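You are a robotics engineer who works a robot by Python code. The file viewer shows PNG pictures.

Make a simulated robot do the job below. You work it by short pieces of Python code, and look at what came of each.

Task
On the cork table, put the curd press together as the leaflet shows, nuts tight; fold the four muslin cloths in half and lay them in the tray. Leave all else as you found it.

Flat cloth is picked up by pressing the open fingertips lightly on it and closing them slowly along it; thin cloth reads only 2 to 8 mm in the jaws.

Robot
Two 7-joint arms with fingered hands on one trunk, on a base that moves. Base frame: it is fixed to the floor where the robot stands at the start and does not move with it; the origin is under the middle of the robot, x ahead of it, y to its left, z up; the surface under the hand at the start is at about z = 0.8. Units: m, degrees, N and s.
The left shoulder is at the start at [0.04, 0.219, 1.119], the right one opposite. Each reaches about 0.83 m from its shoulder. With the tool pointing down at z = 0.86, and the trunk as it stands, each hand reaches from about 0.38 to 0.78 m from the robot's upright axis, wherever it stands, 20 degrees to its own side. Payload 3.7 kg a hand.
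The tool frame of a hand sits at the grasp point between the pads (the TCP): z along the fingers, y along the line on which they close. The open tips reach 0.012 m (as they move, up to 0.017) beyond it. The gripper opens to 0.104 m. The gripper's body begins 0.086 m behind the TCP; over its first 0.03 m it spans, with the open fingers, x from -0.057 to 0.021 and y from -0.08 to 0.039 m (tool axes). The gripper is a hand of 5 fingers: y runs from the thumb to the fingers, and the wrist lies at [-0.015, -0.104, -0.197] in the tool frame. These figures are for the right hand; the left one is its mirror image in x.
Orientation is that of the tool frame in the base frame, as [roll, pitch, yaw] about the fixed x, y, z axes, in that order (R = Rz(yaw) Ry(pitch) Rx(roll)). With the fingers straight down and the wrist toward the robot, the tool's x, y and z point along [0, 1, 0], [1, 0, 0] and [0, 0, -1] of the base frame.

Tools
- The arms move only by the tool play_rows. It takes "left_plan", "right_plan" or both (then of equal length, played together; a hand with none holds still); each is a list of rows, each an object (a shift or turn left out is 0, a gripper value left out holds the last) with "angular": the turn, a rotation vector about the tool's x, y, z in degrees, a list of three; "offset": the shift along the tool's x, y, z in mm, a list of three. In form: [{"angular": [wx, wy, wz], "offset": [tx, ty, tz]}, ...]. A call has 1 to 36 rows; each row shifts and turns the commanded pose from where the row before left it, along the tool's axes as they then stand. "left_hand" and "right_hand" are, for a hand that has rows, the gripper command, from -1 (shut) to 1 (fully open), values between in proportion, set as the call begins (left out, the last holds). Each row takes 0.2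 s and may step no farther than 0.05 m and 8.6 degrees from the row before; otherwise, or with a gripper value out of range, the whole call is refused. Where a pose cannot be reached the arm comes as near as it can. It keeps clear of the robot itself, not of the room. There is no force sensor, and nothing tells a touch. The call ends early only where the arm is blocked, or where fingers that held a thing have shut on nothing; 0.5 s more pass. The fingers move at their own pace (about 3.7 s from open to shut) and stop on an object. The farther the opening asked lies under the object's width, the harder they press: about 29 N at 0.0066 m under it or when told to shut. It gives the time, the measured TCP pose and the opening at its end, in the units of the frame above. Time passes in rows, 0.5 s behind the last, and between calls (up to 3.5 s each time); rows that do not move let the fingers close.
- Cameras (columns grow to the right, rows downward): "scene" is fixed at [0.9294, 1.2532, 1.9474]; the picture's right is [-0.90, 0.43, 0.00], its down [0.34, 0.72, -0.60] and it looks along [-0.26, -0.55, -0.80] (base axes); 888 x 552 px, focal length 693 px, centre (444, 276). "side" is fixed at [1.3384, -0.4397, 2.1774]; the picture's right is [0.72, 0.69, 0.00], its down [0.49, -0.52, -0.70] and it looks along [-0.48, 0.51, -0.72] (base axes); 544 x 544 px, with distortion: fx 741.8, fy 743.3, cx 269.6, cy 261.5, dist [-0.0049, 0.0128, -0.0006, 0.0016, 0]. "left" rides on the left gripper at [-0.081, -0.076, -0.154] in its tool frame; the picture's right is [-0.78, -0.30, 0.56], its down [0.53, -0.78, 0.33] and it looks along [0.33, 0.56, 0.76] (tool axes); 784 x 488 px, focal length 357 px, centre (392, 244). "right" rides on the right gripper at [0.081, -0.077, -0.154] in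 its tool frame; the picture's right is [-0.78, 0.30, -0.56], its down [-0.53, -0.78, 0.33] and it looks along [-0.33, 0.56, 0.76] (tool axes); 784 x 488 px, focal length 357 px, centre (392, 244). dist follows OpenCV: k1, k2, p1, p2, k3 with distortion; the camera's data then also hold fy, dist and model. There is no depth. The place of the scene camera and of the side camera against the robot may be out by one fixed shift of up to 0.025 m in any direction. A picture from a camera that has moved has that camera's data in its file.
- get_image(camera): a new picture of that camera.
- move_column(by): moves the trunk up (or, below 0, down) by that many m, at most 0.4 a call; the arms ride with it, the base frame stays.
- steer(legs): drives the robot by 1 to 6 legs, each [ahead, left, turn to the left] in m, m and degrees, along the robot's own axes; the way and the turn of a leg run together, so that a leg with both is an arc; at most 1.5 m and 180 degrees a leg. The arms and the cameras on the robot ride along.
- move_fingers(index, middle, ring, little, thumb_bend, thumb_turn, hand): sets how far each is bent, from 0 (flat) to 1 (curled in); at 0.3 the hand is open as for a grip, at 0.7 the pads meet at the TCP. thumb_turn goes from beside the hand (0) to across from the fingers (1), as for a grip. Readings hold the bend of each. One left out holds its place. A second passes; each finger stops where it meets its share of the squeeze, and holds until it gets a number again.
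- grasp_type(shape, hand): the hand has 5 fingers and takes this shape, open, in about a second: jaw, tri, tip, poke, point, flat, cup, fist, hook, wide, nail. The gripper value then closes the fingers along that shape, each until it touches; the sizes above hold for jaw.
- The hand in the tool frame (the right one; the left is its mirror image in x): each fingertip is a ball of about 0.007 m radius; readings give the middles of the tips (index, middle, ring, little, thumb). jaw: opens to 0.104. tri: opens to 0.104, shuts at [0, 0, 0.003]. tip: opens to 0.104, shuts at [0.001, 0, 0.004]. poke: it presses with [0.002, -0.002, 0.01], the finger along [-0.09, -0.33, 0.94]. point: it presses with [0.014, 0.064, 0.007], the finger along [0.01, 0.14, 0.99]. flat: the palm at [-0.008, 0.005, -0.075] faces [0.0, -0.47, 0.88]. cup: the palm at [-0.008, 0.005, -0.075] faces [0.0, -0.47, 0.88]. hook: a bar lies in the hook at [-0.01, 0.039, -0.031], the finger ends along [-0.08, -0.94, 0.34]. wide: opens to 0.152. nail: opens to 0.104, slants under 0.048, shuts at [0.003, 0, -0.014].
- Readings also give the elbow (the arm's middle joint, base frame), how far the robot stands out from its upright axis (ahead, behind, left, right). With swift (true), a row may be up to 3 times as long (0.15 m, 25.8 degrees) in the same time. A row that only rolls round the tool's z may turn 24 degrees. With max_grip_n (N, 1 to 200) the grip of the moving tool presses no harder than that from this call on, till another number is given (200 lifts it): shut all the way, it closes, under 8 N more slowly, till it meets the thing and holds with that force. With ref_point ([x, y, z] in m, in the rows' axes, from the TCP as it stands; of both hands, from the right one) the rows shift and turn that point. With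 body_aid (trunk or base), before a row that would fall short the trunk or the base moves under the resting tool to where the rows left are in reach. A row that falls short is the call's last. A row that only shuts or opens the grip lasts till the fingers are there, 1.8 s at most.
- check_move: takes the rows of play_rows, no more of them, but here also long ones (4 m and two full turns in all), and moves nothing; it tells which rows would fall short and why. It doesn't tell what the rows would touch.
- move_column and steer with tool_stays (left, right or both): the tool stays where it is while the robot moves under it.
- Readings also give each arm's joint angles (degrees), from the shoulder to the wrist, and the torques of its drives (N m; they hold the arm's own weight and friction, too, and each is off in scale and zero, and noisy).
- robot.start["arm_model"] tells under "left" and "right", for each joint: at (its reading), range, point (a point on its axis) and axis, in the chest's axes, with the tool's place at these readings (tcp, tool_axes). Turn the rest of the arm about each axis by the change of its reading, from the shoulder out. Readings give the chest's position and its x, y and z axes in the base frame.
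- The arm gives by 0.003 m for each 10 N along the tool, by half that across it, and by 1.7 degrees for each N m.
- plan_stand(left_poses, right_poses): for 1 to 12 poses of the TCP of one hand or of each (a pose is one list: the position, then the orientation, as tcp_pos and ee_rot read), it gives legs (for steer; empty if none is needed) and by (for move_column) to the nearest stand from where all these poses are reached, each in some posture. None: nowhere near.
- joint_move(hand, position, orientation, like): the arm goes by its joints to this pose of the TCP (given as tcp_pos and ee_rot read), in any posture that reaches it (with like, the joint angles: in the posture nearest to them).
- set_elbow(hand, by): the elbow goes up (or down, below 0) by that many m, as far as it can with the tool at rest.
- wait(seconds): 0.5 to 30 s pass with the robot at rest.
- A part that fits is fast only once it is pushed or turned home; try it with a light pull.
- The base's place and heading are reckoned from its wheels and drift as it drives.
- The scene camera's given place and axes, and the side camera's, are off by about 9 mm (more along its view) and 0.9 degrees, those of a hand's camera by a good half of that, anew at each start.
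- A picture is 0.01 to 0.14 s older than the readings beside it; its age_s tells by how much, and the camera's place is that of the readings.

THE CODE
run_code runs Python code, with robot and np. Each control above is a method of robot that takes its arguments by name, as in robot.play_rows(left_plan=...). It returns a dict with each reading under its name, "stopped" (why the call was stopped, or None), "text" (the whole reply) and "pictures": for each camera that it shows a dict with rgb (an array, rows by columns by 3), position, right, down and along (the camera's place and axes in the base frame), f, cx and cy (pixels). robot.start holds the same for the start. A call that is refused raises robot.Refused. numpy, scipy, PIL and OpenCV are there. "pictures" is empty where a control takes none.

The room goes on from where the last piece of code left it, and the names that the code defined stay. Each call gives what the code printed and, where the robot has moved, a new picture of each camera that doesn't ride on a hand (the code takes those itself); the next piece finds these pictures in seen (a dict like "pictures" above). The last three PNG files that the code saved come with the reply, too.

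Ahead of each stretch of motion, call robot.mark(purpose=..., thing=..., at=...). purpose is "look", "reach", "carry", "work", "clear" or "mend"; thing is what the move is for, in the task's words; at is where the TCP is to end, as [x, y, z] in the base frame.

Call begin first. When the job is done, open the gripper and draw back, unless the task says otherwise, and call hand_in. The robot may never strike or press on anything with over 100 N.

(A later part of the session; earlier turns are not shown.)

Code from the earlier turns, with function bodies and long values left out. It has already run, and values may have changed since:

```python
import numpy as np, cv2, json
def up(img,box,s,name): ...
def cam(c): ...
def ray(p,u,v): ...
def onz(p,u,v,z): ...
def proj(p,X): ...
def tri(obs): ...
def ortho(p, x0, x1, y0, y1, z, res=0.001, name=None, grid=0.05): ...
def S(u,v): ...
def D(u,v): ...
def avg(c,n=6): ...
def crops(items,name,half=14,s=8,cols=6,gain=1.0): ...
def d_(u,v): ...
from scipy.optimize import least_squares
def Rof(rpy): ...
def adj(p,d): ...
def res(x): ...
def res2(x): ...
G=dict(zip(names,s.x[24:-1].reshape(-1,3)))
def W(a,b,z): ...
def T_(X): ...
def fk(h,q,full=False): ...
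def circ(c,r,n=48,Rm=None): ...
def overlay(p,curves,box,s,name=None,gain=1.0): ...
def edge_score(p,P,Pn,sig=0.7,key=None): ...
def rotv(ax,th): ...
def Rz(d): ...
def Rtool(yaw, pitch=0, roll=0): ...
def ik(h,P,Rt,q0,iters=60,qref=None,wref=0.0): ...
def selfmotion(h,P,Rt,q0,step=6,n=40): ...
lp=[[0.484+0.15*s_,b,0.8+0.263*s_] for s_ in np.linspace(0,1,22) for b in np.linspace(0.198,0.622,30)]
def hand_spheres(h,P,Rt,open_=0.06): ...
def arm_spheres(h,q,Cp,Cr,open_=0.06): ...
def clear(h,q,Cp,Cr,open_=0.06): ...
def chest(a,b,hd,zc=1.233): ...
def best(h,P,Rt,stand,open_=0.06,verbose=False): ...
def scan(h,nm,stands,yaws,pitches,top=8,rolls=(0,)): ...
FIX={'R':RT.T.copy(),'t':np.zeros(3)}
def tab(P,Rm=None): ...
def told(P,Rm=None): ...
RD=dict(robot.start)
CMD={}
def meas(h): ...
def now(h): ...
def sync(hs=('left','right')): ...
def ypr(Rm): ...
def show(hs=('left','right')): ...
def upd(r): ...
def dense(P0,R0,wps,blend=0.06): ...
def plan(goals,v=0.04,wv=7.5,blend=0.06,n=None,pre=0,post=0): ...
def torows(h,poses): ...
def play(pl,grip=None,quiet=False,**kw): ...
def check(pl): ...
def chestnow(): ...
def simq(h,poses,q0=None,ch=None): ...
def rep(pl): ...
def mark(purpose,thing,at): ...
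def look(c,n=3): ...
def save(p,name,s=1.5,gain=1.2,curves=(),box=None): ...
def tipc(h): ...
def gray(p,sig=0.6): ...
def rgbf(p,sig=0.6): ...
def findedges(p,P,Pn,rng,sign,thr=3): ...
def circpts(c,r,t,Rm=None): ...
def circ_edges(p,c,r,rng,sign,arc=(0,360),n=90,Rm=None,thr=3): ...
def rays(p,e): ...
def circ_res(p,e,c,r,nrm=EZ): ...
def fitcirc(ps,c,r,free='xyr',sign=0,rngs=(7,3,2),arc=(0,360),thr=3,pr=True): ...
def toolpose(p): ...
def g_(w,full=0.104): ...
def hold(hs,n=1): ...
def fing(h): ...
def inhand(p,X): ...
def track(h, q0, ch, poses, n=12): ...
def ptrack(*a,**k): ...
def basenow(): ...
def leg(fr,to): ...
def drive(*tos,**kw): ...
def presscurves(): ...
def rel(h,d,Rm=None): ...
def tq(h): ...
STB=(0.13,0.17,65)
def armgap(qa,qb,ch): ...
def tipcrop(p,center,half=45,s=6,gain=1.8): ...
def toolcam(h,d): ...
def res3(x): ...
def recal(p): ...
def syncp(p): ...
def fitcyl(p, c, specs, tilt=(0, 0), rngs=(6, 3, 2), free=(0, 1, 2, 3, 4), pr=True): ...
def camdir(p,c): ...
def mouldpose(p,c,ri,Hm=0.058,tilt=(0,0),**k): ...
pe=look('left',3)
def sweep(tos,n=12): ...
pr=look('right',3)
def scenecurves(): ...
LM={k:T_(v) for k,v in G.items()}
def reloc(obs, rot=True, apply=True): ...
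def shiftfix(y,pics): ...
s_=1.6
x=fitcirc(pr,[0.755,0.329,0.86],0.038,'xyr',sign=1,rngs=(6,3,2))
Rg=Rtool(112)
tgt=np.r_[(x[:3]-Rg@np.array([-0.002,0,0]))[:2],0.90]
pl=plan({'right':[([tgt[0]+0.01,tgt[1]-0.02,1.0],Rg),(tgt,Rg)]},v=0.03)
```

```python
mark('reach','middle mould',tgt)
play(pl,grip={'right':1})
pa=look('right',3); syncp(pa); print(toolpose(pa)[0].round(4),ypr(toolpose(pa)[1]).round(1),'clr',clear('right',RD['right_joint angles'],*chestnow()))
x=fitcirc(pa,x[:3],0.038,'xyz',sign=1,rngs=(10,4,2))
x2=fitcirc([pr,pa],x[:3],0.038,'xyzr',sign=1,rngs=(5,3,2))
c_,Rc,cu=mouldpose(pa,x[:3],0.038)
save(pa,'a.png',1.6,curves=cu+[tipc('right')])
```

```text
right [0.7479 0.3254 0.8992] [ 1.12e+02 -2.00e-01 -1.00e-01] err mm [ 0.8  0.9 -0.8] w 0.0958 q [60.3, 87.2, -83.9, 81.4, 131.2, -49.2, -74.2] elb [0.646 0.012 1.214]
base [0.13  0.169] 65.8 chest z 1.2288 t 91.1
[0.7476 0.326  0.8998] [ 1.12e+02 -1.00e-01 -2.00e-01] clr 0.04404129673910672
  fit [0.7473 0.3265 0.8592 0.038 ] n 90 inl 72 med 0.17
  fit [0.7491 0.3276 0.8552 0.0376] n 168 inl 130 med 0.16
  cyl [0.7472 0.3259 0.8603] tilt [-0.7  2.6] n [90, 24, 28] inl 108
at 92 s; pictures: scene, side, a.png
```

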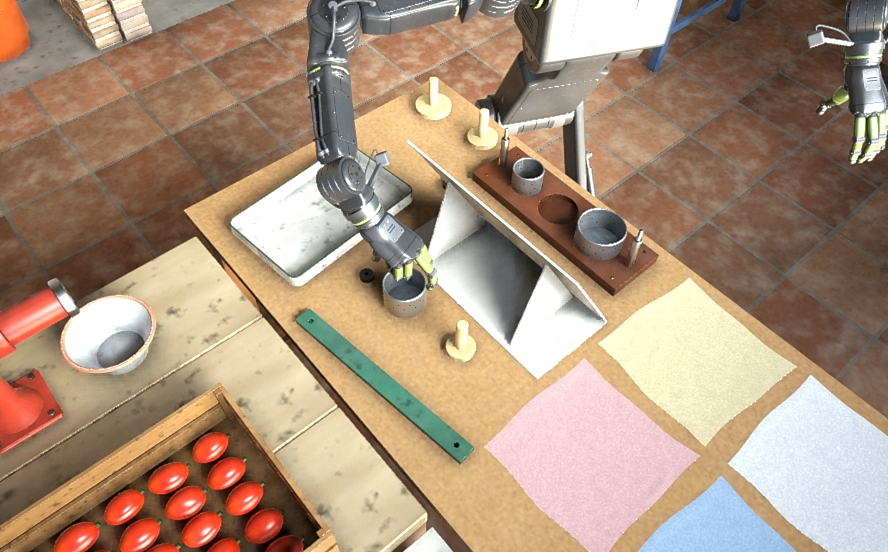

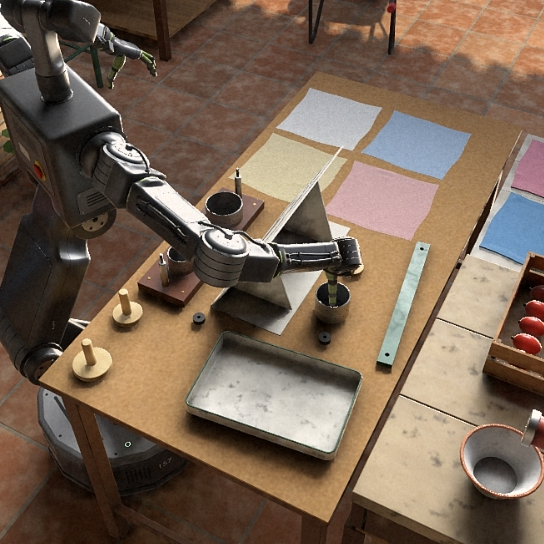

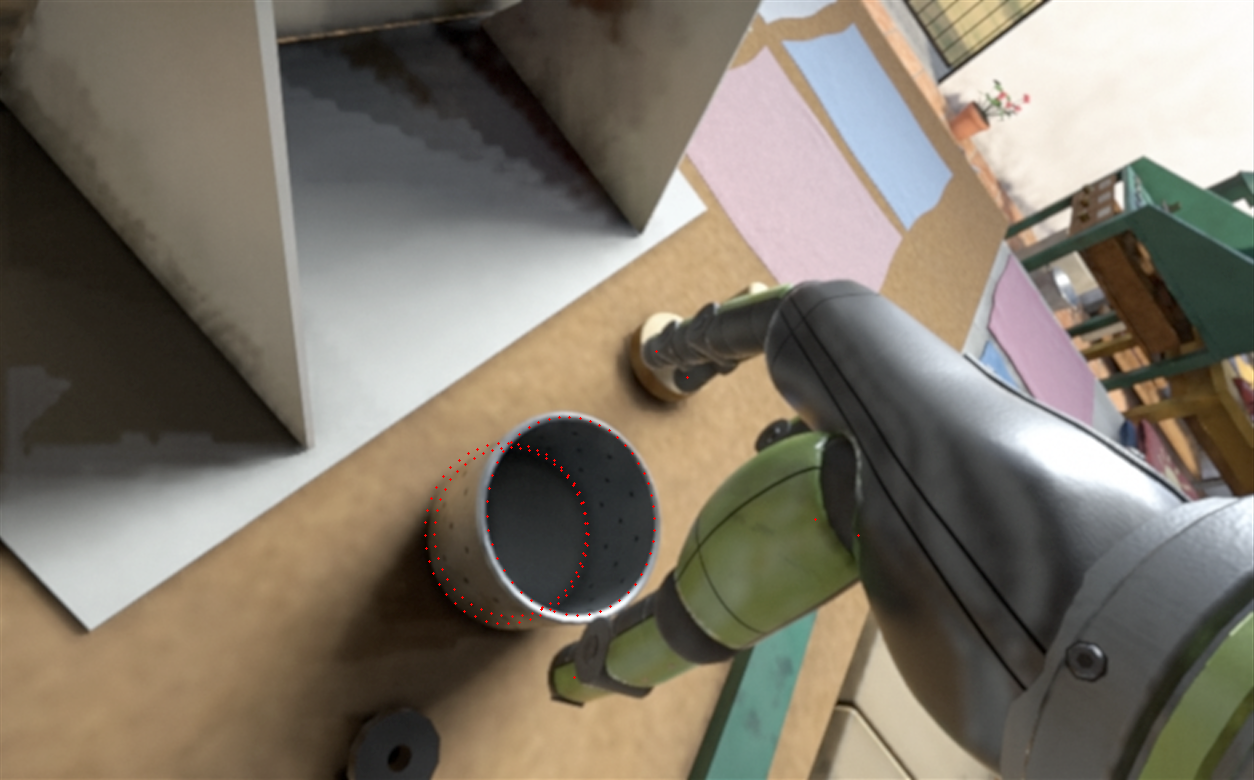

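```python
c=np.array([0.7477,0.3268,0.858]); tgt=np.r_[(c-Rg@np.array([-0.0025,0,0]))[:2],0.838]
mark('reach','middle mould',tgt)
play(plan({'right':[([tgt[0],tgt[1],0.885],Rg),(tgt,Rg)]},v=0.018,blend=0.01))
play(hold('right',1),grip={'right':g_(0.085)},max_grip_n=10,quiet=True); fing('right')
play(hold('right',1),grip={'right':g_(0.075)},max_grip_n=10,quiet=True); fing('right')
pb=look('right',3); x=fitcirc(pb,c,0.038,'xyz',sign=1,rngs=(8,3,2)); HM=inhand(pb,x[:3]);print(HM)
save(pb,'a.png',2.6,curves=[circ(x[:3],x[3]),circ(x[:3]-[0,0,0.06],0.041),tipc('right')],box=(230,130,620,460),gain=1.4)
```

```text
right [0.7448 0.3253 0.8379] [112.    0.2   0.3] err mm [-0.5 -0.5 -0.1] w 0.0958 q [53.2, 81.8, -85.8, 75.2, 139.2, -43.7, -84.2] elb [0.649 0.034 1.192]
base [0.13  0.169] 65.8 chest z 1.2288 t 94.3
0.0857 [0.37, 0.38, 0.96, 0.97, 0.37, 0.98] [[0.0088, 0.0486, 0.0046], [-0.0093, 0.0491, 0.0034], [-0.0251, -0.0068, -0.0557], [-0.036, -0.0079, -0.0628], [0.0003, -0.0475, 0.0027]]
0.0821 [0.4, 0.4, 0.99, 1.0, 0.38, 0.99] [[0.0091, 0.0456, 0.0049], [-0.0092, 0.047, 0.0042], [-0.0252, -0.0079, -0.0613], [-0.0363, -0.0072, -0.0665], [0.0002, -0.0459, 0.004]]
  fit [0.7469 0.3259 0.8596 0.038 ] n 49 inl 42 med 0.18
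[-1.60199497e-03  4.34985981e-05 -2.15545315e-02]
at 97 s; pictures: scene, side, a.png
```

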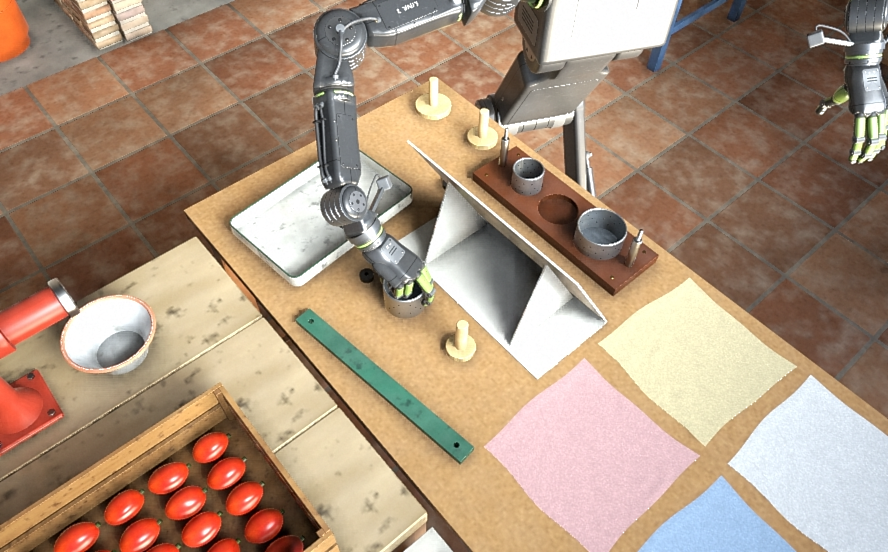

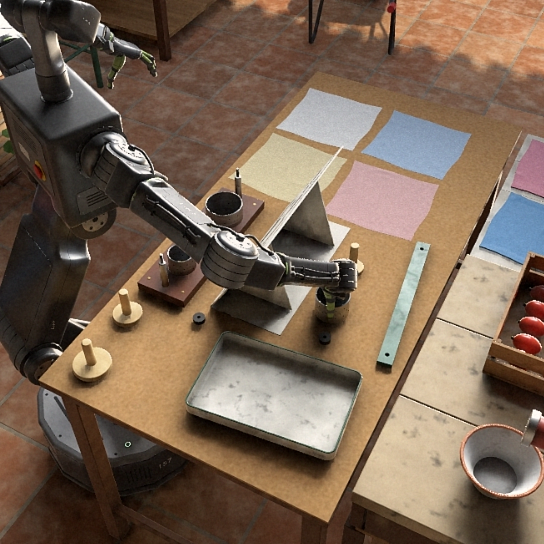

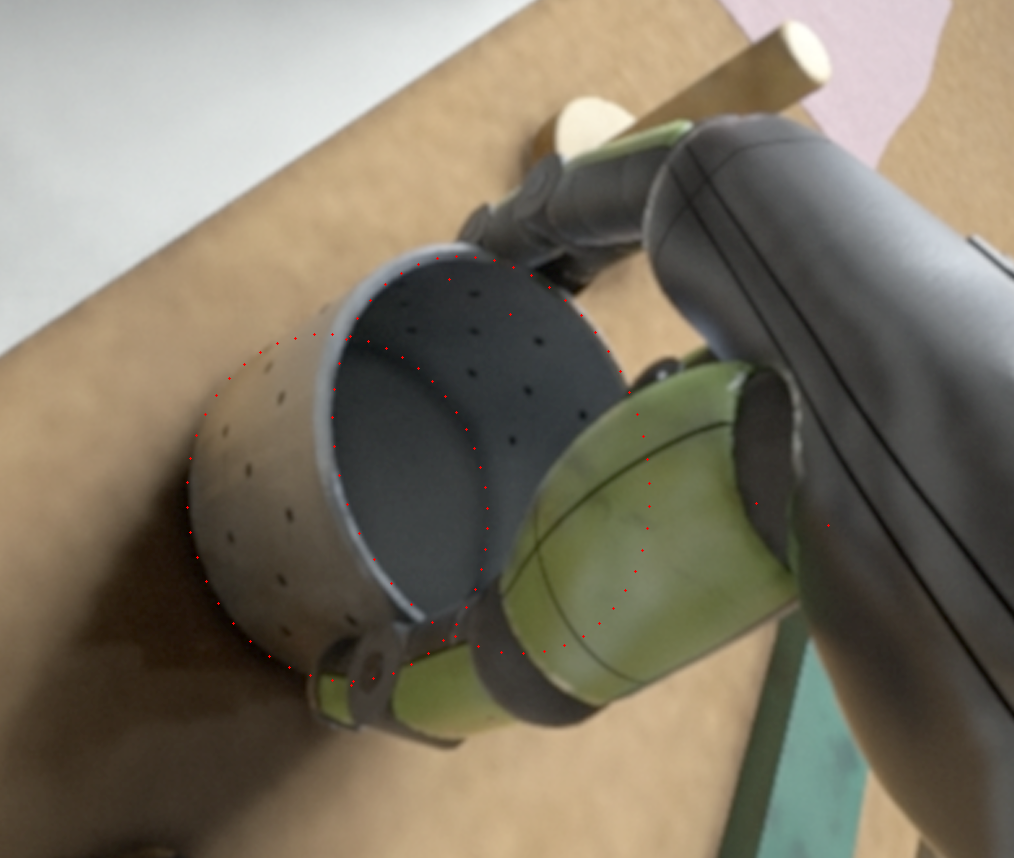

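```python
mark('carry','middle mould',[0.36,0.363,0.88])
pl=plan({'right':[([0.755,0.32,0.95],Rg),([0.76,0.30,1.135],Rtool(105))]},v=0.03); rep(pl)
play(pl); fing('right')
pb=look('right',2); P,Rm=toolpose(pb); x=fitcirc(pb,P+Rm@HM,0.038,'xyz',sign=1,rngs=(6,3,2)); print(inhand(pb,x[:3]))
STP=(-0.08,0.22,8); o=sweep([STP])
if o[:,2].min()>0.03 and np.linalg.norm(inhand(pb,x[:3])-HM)<0.005:
    drive(STP); fing('right')
    pr=look('right',3);pl_=look('left',3); save(pr,'a.png',1.4,curves=presscurves()); save(pl_,'b.png',1.4,curves=presscurves())
```

```text
right 12 rows; max ik err 0.0 min leaflet clr 0.046 q end [ 78.  94. -60.  86. 116. -83. -45.] elbow end [ 0.64 -0.02  1.24] min margin 27
every row is in reach
right fingertips at the last pose, as now bent (base frame): [[0.621, 0.527, 1.129], [0.636, 0.537, 1.13], [0.678, 0.497, 1.195], [0.688, 0.503, 1.201], [0.675, 0.452, 1.13]]
right [0.7619 0.2988 1.1345] [105.    0.2   0.3] err mm [ 1.9 -1.2 -0.5] w 0.0806 q [79.9, 93.9, -61.2, 84.5, 116.3, -83.1, -45.7] elb [ 0.633 -0.019  1.239]
base [0.13  0.169] 65.8 chest z 1.2279 t 99.9
0.0806 [0.4, 0.4, 1.0, 1.0, 0.39, 0.99] [[0.0088, 0.0458, 0.0041], [-0.0092, 0.047, 0.0042], [-0.0258, -0.0044, -0.0667], [-0.0376, -0.0051, -0.0709], [0.0006, -0.0458, 0.0026]]
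  fit [0.764  0.3013 1.1546 0.038 ] n 54 inl 43 med 0.1
[-0.00248861  0.00140803 -0.01994258]
sweep: leaflet clr 0.096 leg clr 0.052 max a 0.13
legs [[-0.1431, 0.1738, -57.84]]
left [0.2446 0.6551 1.019 ] [3.3 0.1 0. ] err mm [0. 0. 0.] w 0.1235 q [9.4, 113.6, -28.0, 126.9, 73.0, -30.1, 41.3] elb [-0.117  0.729  1.349]
right [ 0.3696 -0.2489  1.134 ] [47.5  0.2  0.3] err mm [0. 0. 0.] w 0.0806 q [79.9, 93.9, -61.2, 84.5, 116.3, -83.1, -45.8] elb [ 0.032 -0.31   1.239]
base [-0.082  0.215] 7.9 chest z 1.2283 t 103.0
0.0806 [0.4, 0.4, 1.0, 1.0, 0.39, 0.99] [[0.0088, 0.0458, 0.0041], [-0.0092, 0.047, 0.0042], [-0.0258, -0.0044, -0.0667], [-0.0376, -0.0051, -0.0709], [0.0006, -0.0458, 0.0026]]
at 103 s; pictures: scene, side, a.png, b.png
```

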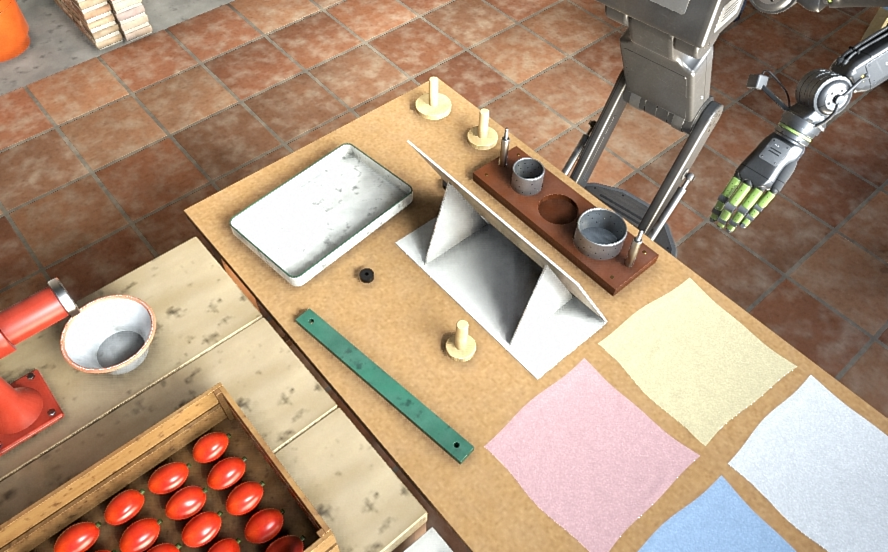

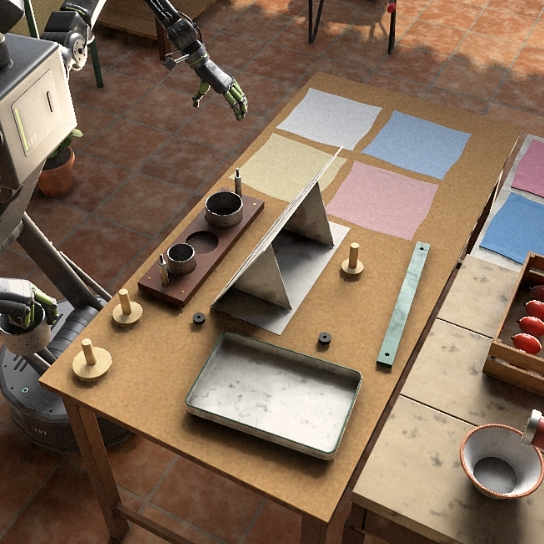

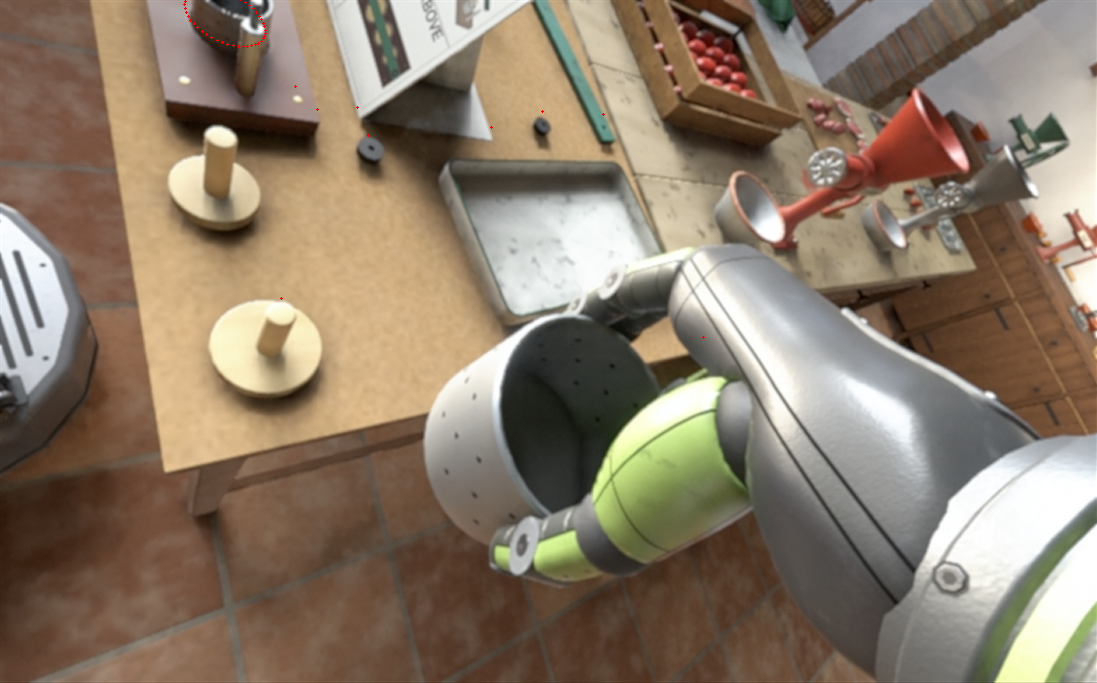

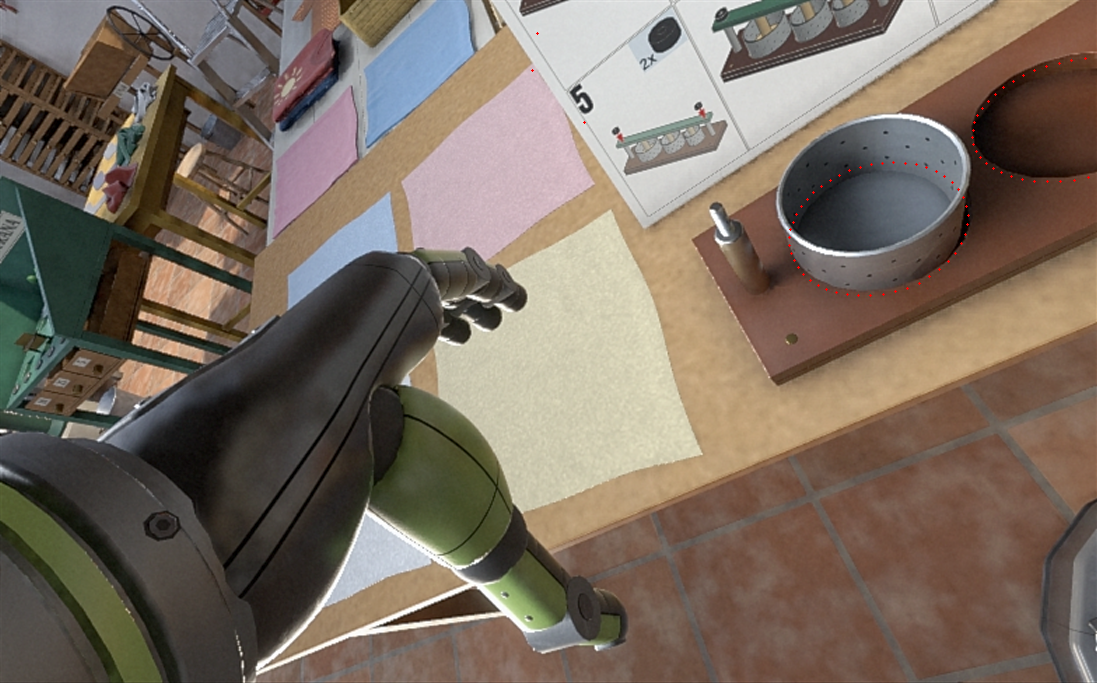

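```python
Rg=Rtool(15); tgt=np.array([0.357,0.364,0.925])
mark('carry','middle mould',tgt)
pl=plan({'right':[([0.42,0.05,1.06],Rtool(28)),([0.375,0.30,1.0],Rg),([0.358,0.362,0.97],Rg),(tgt,Rg)]},v=0.036,blend=0.04); rep(pl)
play(pl); fing('right')
pc=look('right',3); syncp(pc); P,Rm=toolpose(pc); print(P.round(4),ypr(Rm).round(1))
save(pc,'a.png',1.6,curves=presscurves())
```

```text
right 21 rows; max ik err 0.0 min leaflet clr 0.105 q end [ 69.   6. -88.  97.  33. -88.  84.] elbow end [0.29 0.03 1.12] min margin 22
every row is in reach
right fingertips at the last pose, as now bent (base frame): [[0.28, 0.48, 0.921], [0.29, 0.465, 0.921], [0.253, 0.425, 0.991], [0.259, 0.414, 0.996], [0.205, 0.426, 0.922]]
right [0.3569 0.3643 0.9253] [14.9 -0.  -0.2] err mm [-0.1  0.3  0.3] w 0.0806 q [69.3, 6.9, -87.8, 98.8, 32.7, -88.7, 83.7] elb [0.286 0.029 1.117]
base [-0.082  0.215] 7.9 chest z 1.228 t 108.3
0.0806 [0.4, 0.4, 1.0, 1.0, 0.39, 0.99] [[0.0088, 0.0458, 0.0041], [-0.0092, 0.047, 0.0042], [-0.0258, -0.0044, -0.0667], [-0.0376, -0.0051, -0.0709], [0.0006, -0.0458, 0.0026]]
[0.357  0.3643 0.9255] [14.9  0.  -0.2]
at 108 s; pictures: scene, side, a.png
```

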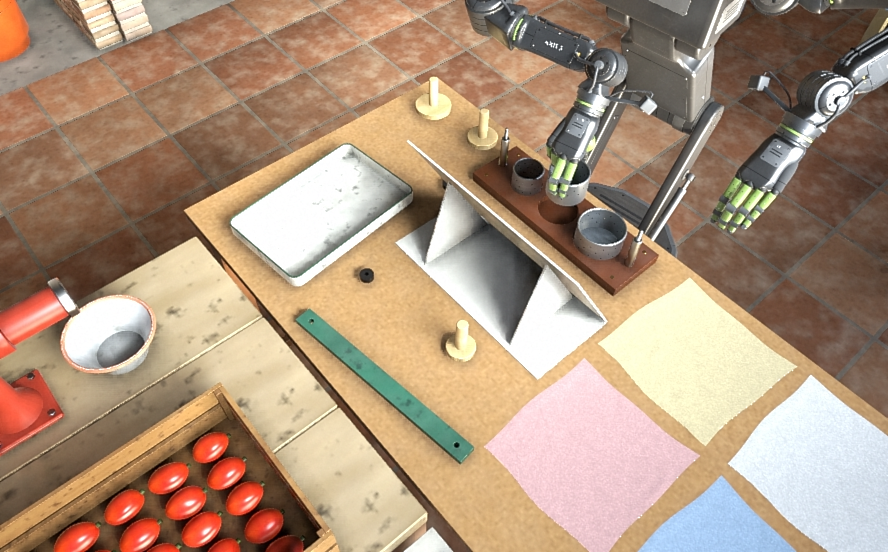

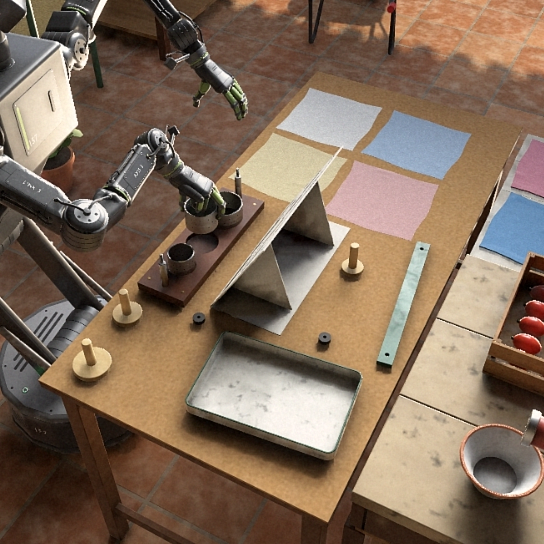

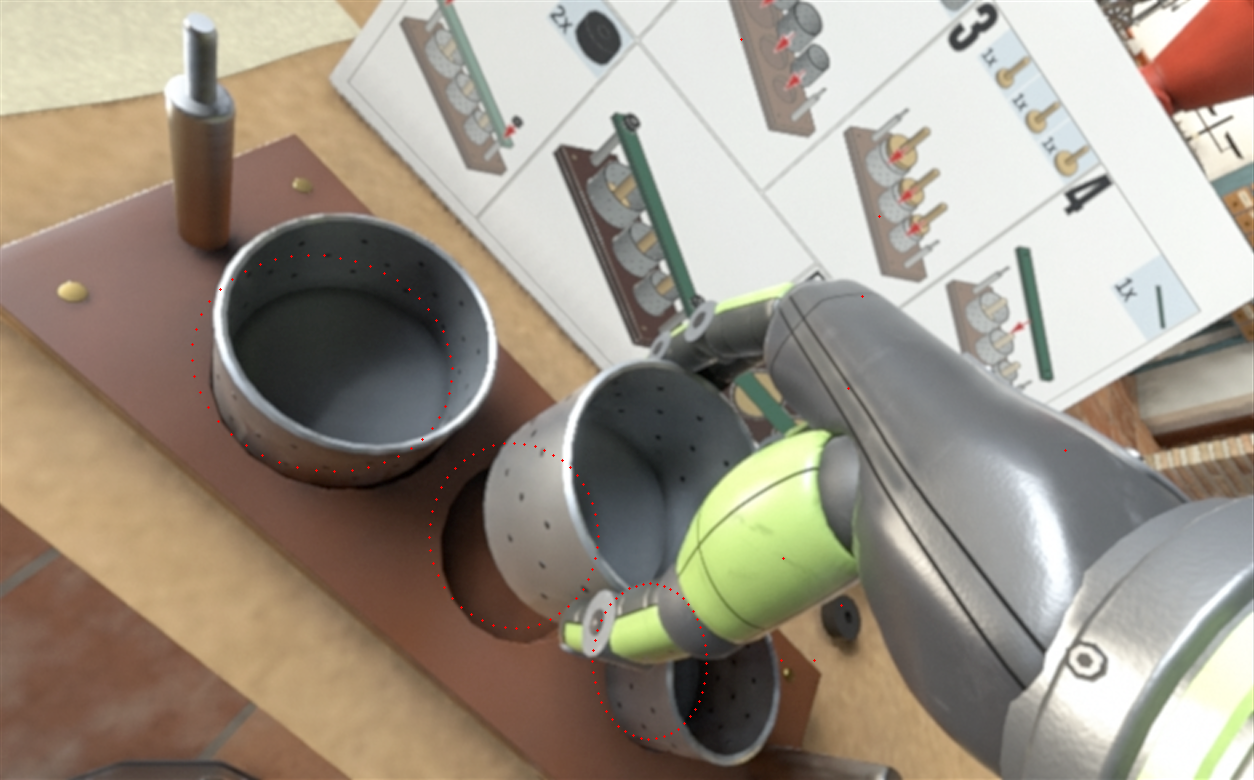

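```python
xl=fitcirc(pc,onz(pc,355/1.6,325/1.6,0.872),0.046,'xyz',sign=1,rngs=(12,4,2))
zb=xl[2]-0.048
scr={k:onz(pc,u/1.6,v/1.6,zb+0.001) for k,(u,v) in {'NL':(72,291),'FL':(301,185),'FR':(786,672)}.items()}; print({k:v.round(4) for k,v in scr.items()})
xM=fitcirc(pc,[0.36,0.354,zb],0.0432,'xy',sign=0,rngs=(5,3,2),arc=(90,215))
c_,Rc,cu=mouldpose(pc,P+Rm@HM,0.038); bot=c_-0.058*Rc[:,2]; print('bottom',bot.round(4),inhand(pc,bot).round(4),inhand(pc,c_).round(4))
save(pc,'a.png',2.6,curves=cu+[circ(xM[:3],xM[3]),circ(xl[:3],xl[3])],box=(100,100,580,488),gain=1.4)
```

```text
fit [0.3581 0.4695 0.8732 0.046 ] n 90 inl 81 med 0.21
{'NL': array([0.3091, 0.5494, 0.8262]), 'FL': array([0.4074, 0.5494, 0.8262]), 'FR': array([0.4071, 0.1865, 0.8262])}
  fit [0.3586 0.3549 0.8252 0.0432] n 90 inl 90 med 0.14
  cyl [0.3579 0.3637 0.9467] tilt [-0.3  0.8] n [53, 28, 30] inl 78
bottom [0.3571 0.3634 0.8887] [-0.0008 -0.0002  0.0368] [-0.0009  0.0007 -0.0212]
at 108 s; pictures: a.png
```

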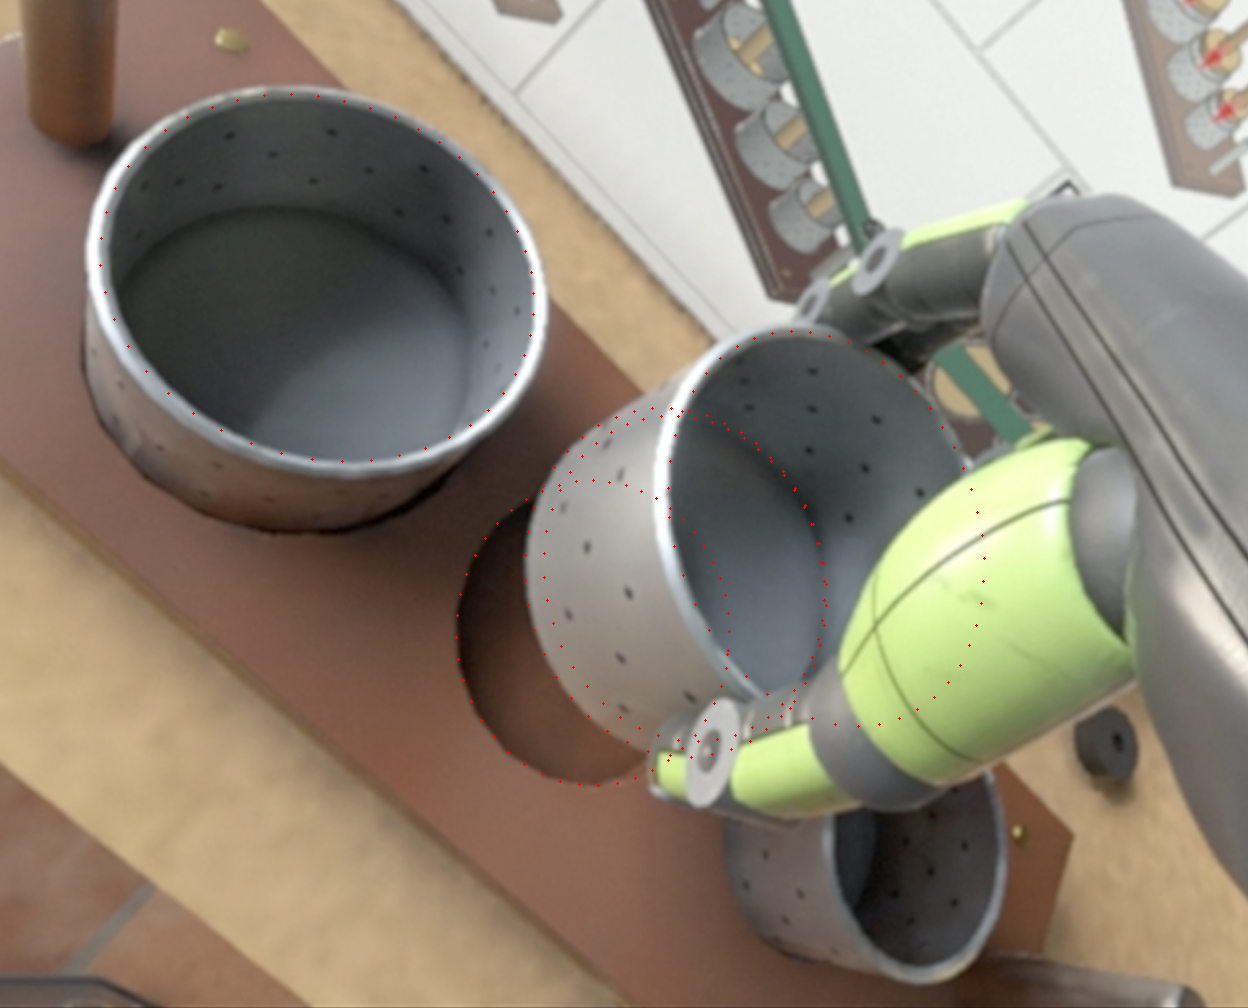

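```python
d=np.array([0.0013,-0.0086,0])
mark('carry','middle mould',rel('right',d+[0,0,-0.0775])[0]); t0=tq('right')
play(plan({'right':[rel('right',d+[0,0,-0.015]),rel('right',d+[0,0,-0.069])]},v=0.012,blend=0.008)); print(tq('right')-t0)
e=now('right')[0]-tab(CMD['right'][0])
pd=look('right',2); P,Rm=toolpose(pd); c_,Rc,cu=mouldpose(pd,P+Rm@HM,0.038); print(inhand(pd,c_).round(4))
if e[2]<0.0015 and abs(inhand(pd,c_)[2]+0.0212)<0.0025:
    play(plan({'right':[rel('right',[0,0,-0.0085])]},v=0.005)); print(tq('right')-t0); fing('right')
pd=look('right',3); P,Rm=toolpose(pd); c_,Rc,cu=mouldpose(pd,P+Rm@HM,0.038); print(inhand(pd,c_).round(4))
save(pd,'a.png',2.2,box=(60,50,600,488),gain=1.4)
```

```text
right [0.3589 0.3558 0.8562] [15.   0.  -0.2] err mm [ 0.6  0.1 -0.3] w 0.0806 q [63.3, 7.9, -92.9, 94.0, 26.0, -81.2, 85.3] elb [0.272 0.021 1.086]
base [-0.082  0.215] 7.9 chest z 1.2284 t 110.3
[-1.16 -0.69 -0.52  0.46  0.12  0.11 -0.07]
  cyl [0.3583 0.3555 0.8802] tilt [-1.  0.] n [47, 28, 28] inl 85
[-0.0003 -0.0005 -0.0239]
  cyl [0.358  0.3557 0.8809] tilt [-1.2  0.1] n [47, 28, 30] inl 84
[-0.     -0.0008 -0.0247]
at 110 s; pictures: scene, side, a.png
```

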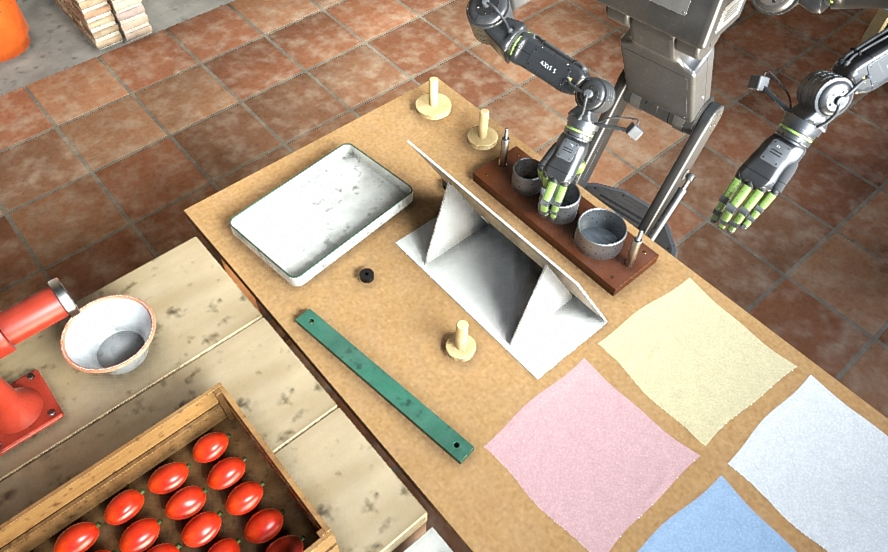

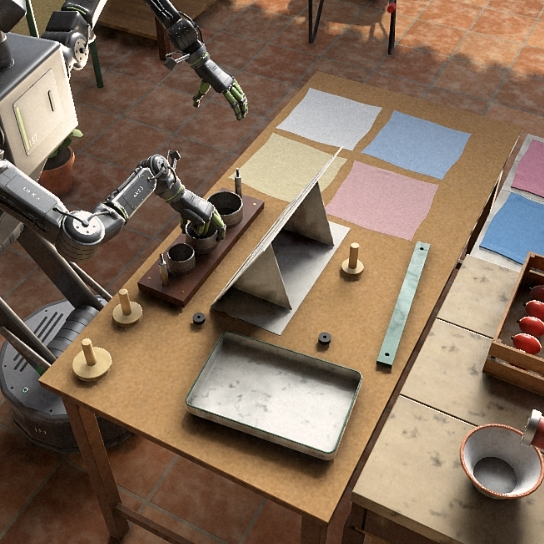

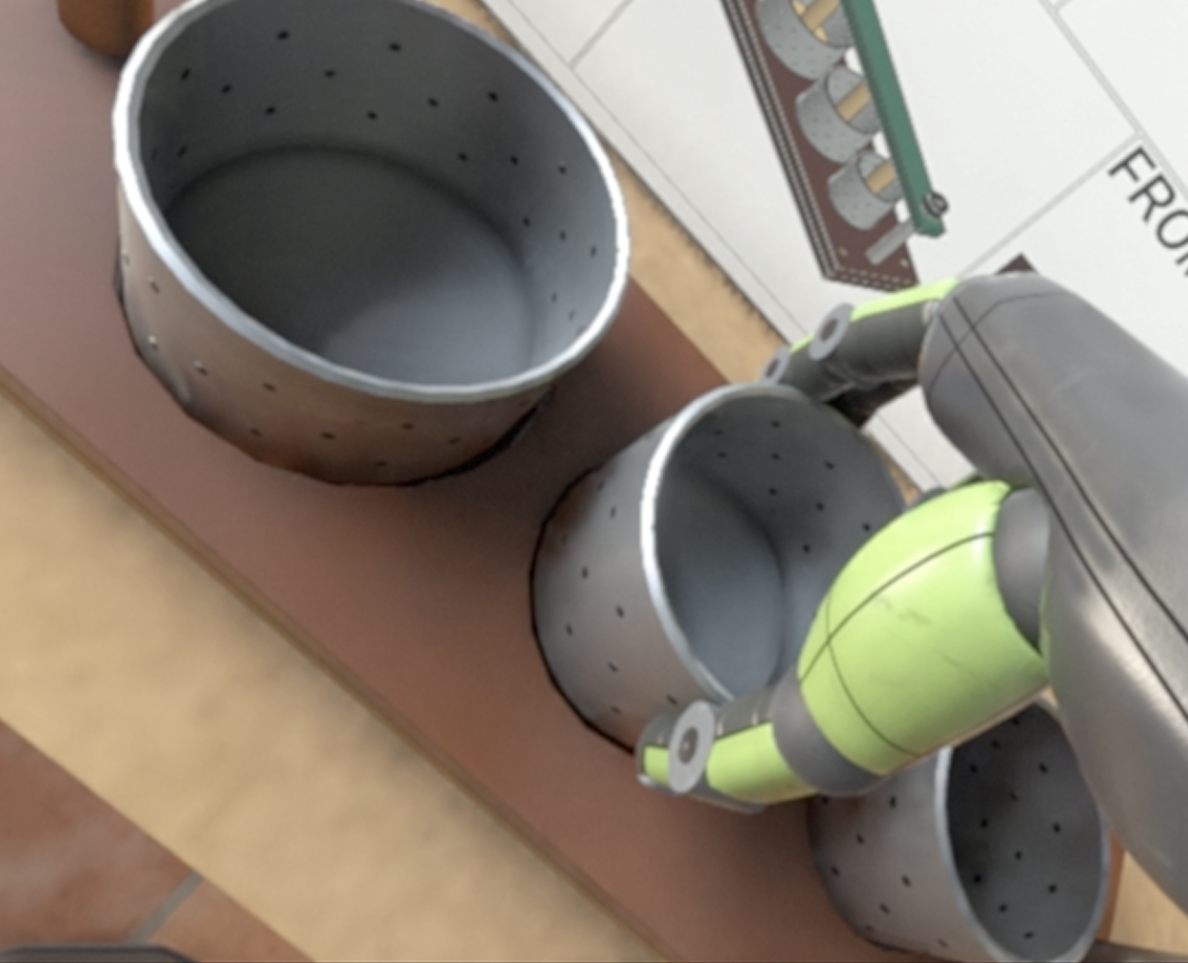

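```python
t0=tq('right')
play(plan({'right':[rel('right',[0,0,-0.0085])]},v=0.005)); print(tq('right')-t0); fing('right')
pd=look('right',3); P,Rm=toolpose(pd); x=fitcirc(pd,P+Rm@HM,0.038,'xyz',sign=1); xl=fitcirc(pd,xl[:3],0.046,'xyz',sign=1)
save(pd,'a.png',2.2,box=(60,50,600,488),gain=1.4)
```

```text
right [0.3583 0.3563 0.8499] [15.   0.4 -0.2] err mm [-0.   0.5  1.9] w 0.0774 q [62.6, 7.8, -93.3, 93.4, 24.9, -80.5, 85.5] elb [0.271 0.021 1.082]
base [-0.082  0.215] 7.9 chest z 1.2282 t 111.4
[-1.22  0.39 -1.49 -0.6   0.39 -0.13  0.04]
0.0774 [0.4, 0.4, 1.0, 1.0, 0.4, 0.99] [[0.0075, 0.0448, 0.0032], [-0.0091, 0.0463, 0.0027], [-0.0258, -0.0044, -0.0667], [-0.0376, -0.0051, -0.0709], [-0.0018, -0.0463, 0.0029]]
  fit [0.3566 0.356  0.8755 0.038 ] n 47 inl 44 med 0.09
  fit [0.3569 0.4688 0.8729 0.046 ] n 90 inl 62 med 0.24
at 111 s; pictures: scene, side, a.png
```

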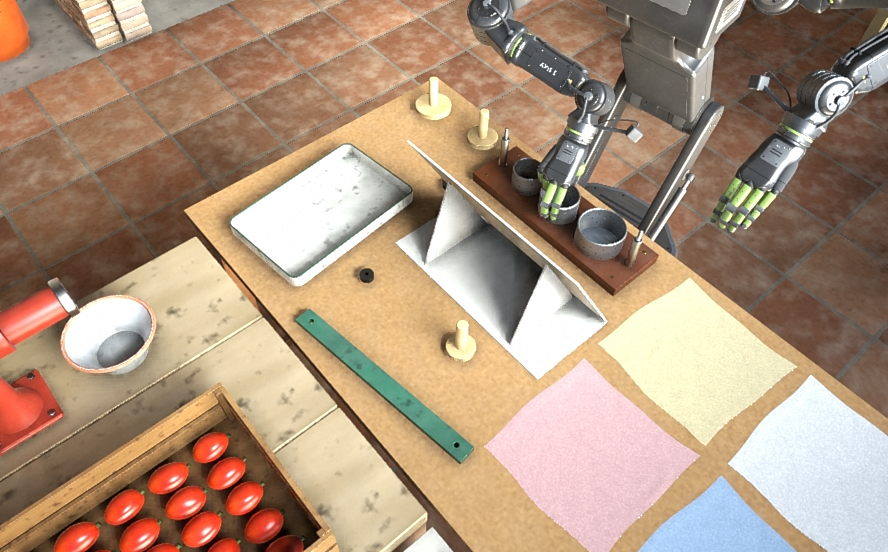

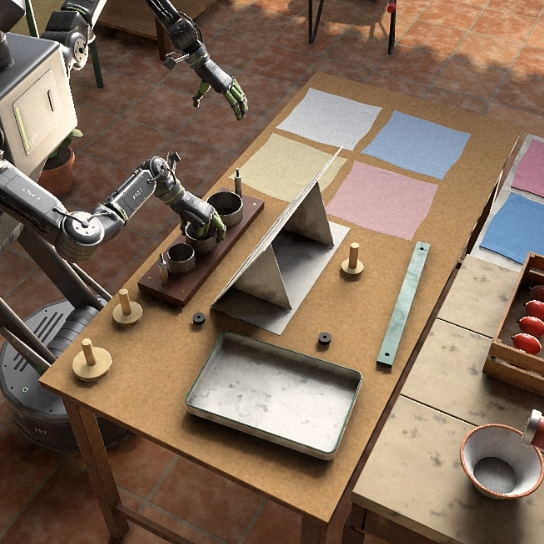

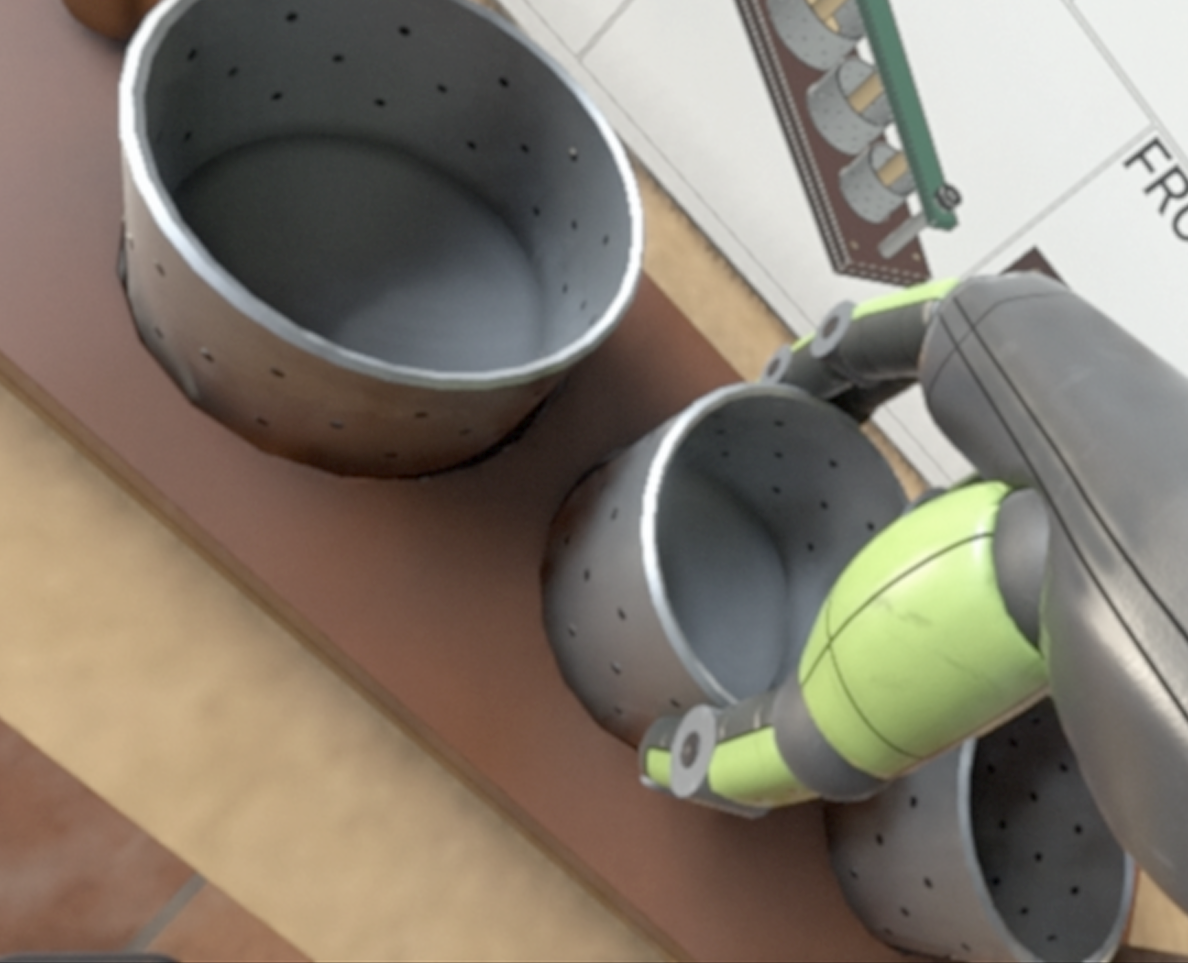

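```python
shiftfix([1.5,8.0,0],[])
mark('clear','middle mould',[0.36,0.364,0.96])
play(plan({'right':[rel('right',[0,0,0.002])]},n=1,post=2),grip={'right':g_(0.1)},quiet=True); fing('right')
play(plan({'right':[rel('right',[0,0,0.05])]},v=0.025),quiet=True); sync(['right'])
Rg=Rtool(25); tgt=np.array([0.324,0.076,0.915])
mark('reach','middle follower',tgt)
pl=plan({'right':[([0.36,0.34,0.985],Rtool(17)),([0.33,0.11,0.985],Rg),([0.324,0.076,0.96],Rg),(tgt,Rg)]},v=0.04,blend=0.03); rep(pl)
play(pl,grip={'right':g_(0.05)}); fing('right')
pa=look('right',3); syncp(pa)
def folcurves(c,r): return [circ([c[0],c[1],c[2]],0.009,20),circ([c[0],c[1],c[2]-0.073],r),circ([c[0],c[1],c[2]-0.087],r)]
save(pa,'a.png',2.4,curves=folcurves([0.323,0.076,0.887],0.036)+[tipc('right')],box=(180,130,640,488),gain=1.0)
```

```text
0.094 [0.32, 0.31, 0.98, 1.0, 0.34, 0.98] [[0.0097, 0.0566, 0.0028], [-0.0086, 0.0572, 0.003], [-0.0255, -0.0059, -0.0603], [-0.0364, -0.0073, -0.0663], [-0.0002, -0.058, 0.0023]]
right 12 rows; max ik err 0.0 min leaflet clr 0.096 q end [ 60.  69. -85. 135.  34. -60.  62.] elbow end [ 0.15 -0.26  1.16] min margin 6
every row is in reach
right fingertips at the last pose, as now bent (base frame): [[0.327, 0.198, 0.911], [0.338, 0.185, 0.911], [0.3, 0.13, 0.969], [0.307, 0.12, 0.976], [0.245, 0.116, 0.912]]
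right [0.3244 0.0769 0.9144] [24.8  0.2  0.1] err mm [ 0.4  0.9 -0.6] w 0.05 q [59.7, 69.0, -84.9, 135.3, 33.0, -60.3, 62.1] elb [ 0.145 -0.257  1.163]
base [-0.08   0.223] 7.9 chest z 1.2282 t 117.4
0.05 [0.5, 0.51, 0.95, 0.96, 0.5, 1.0] [[0.0089, 0.0322, 0.0043], [-0.0083, 0.0319, 0.0045], [-0.0253, -0.0071, -0.0549], [-0.0365, -0.0084, -0.0615], [0.0006, -0.0326, 0.0029]]
at 117 s; pictures: scene, side, a.png
```

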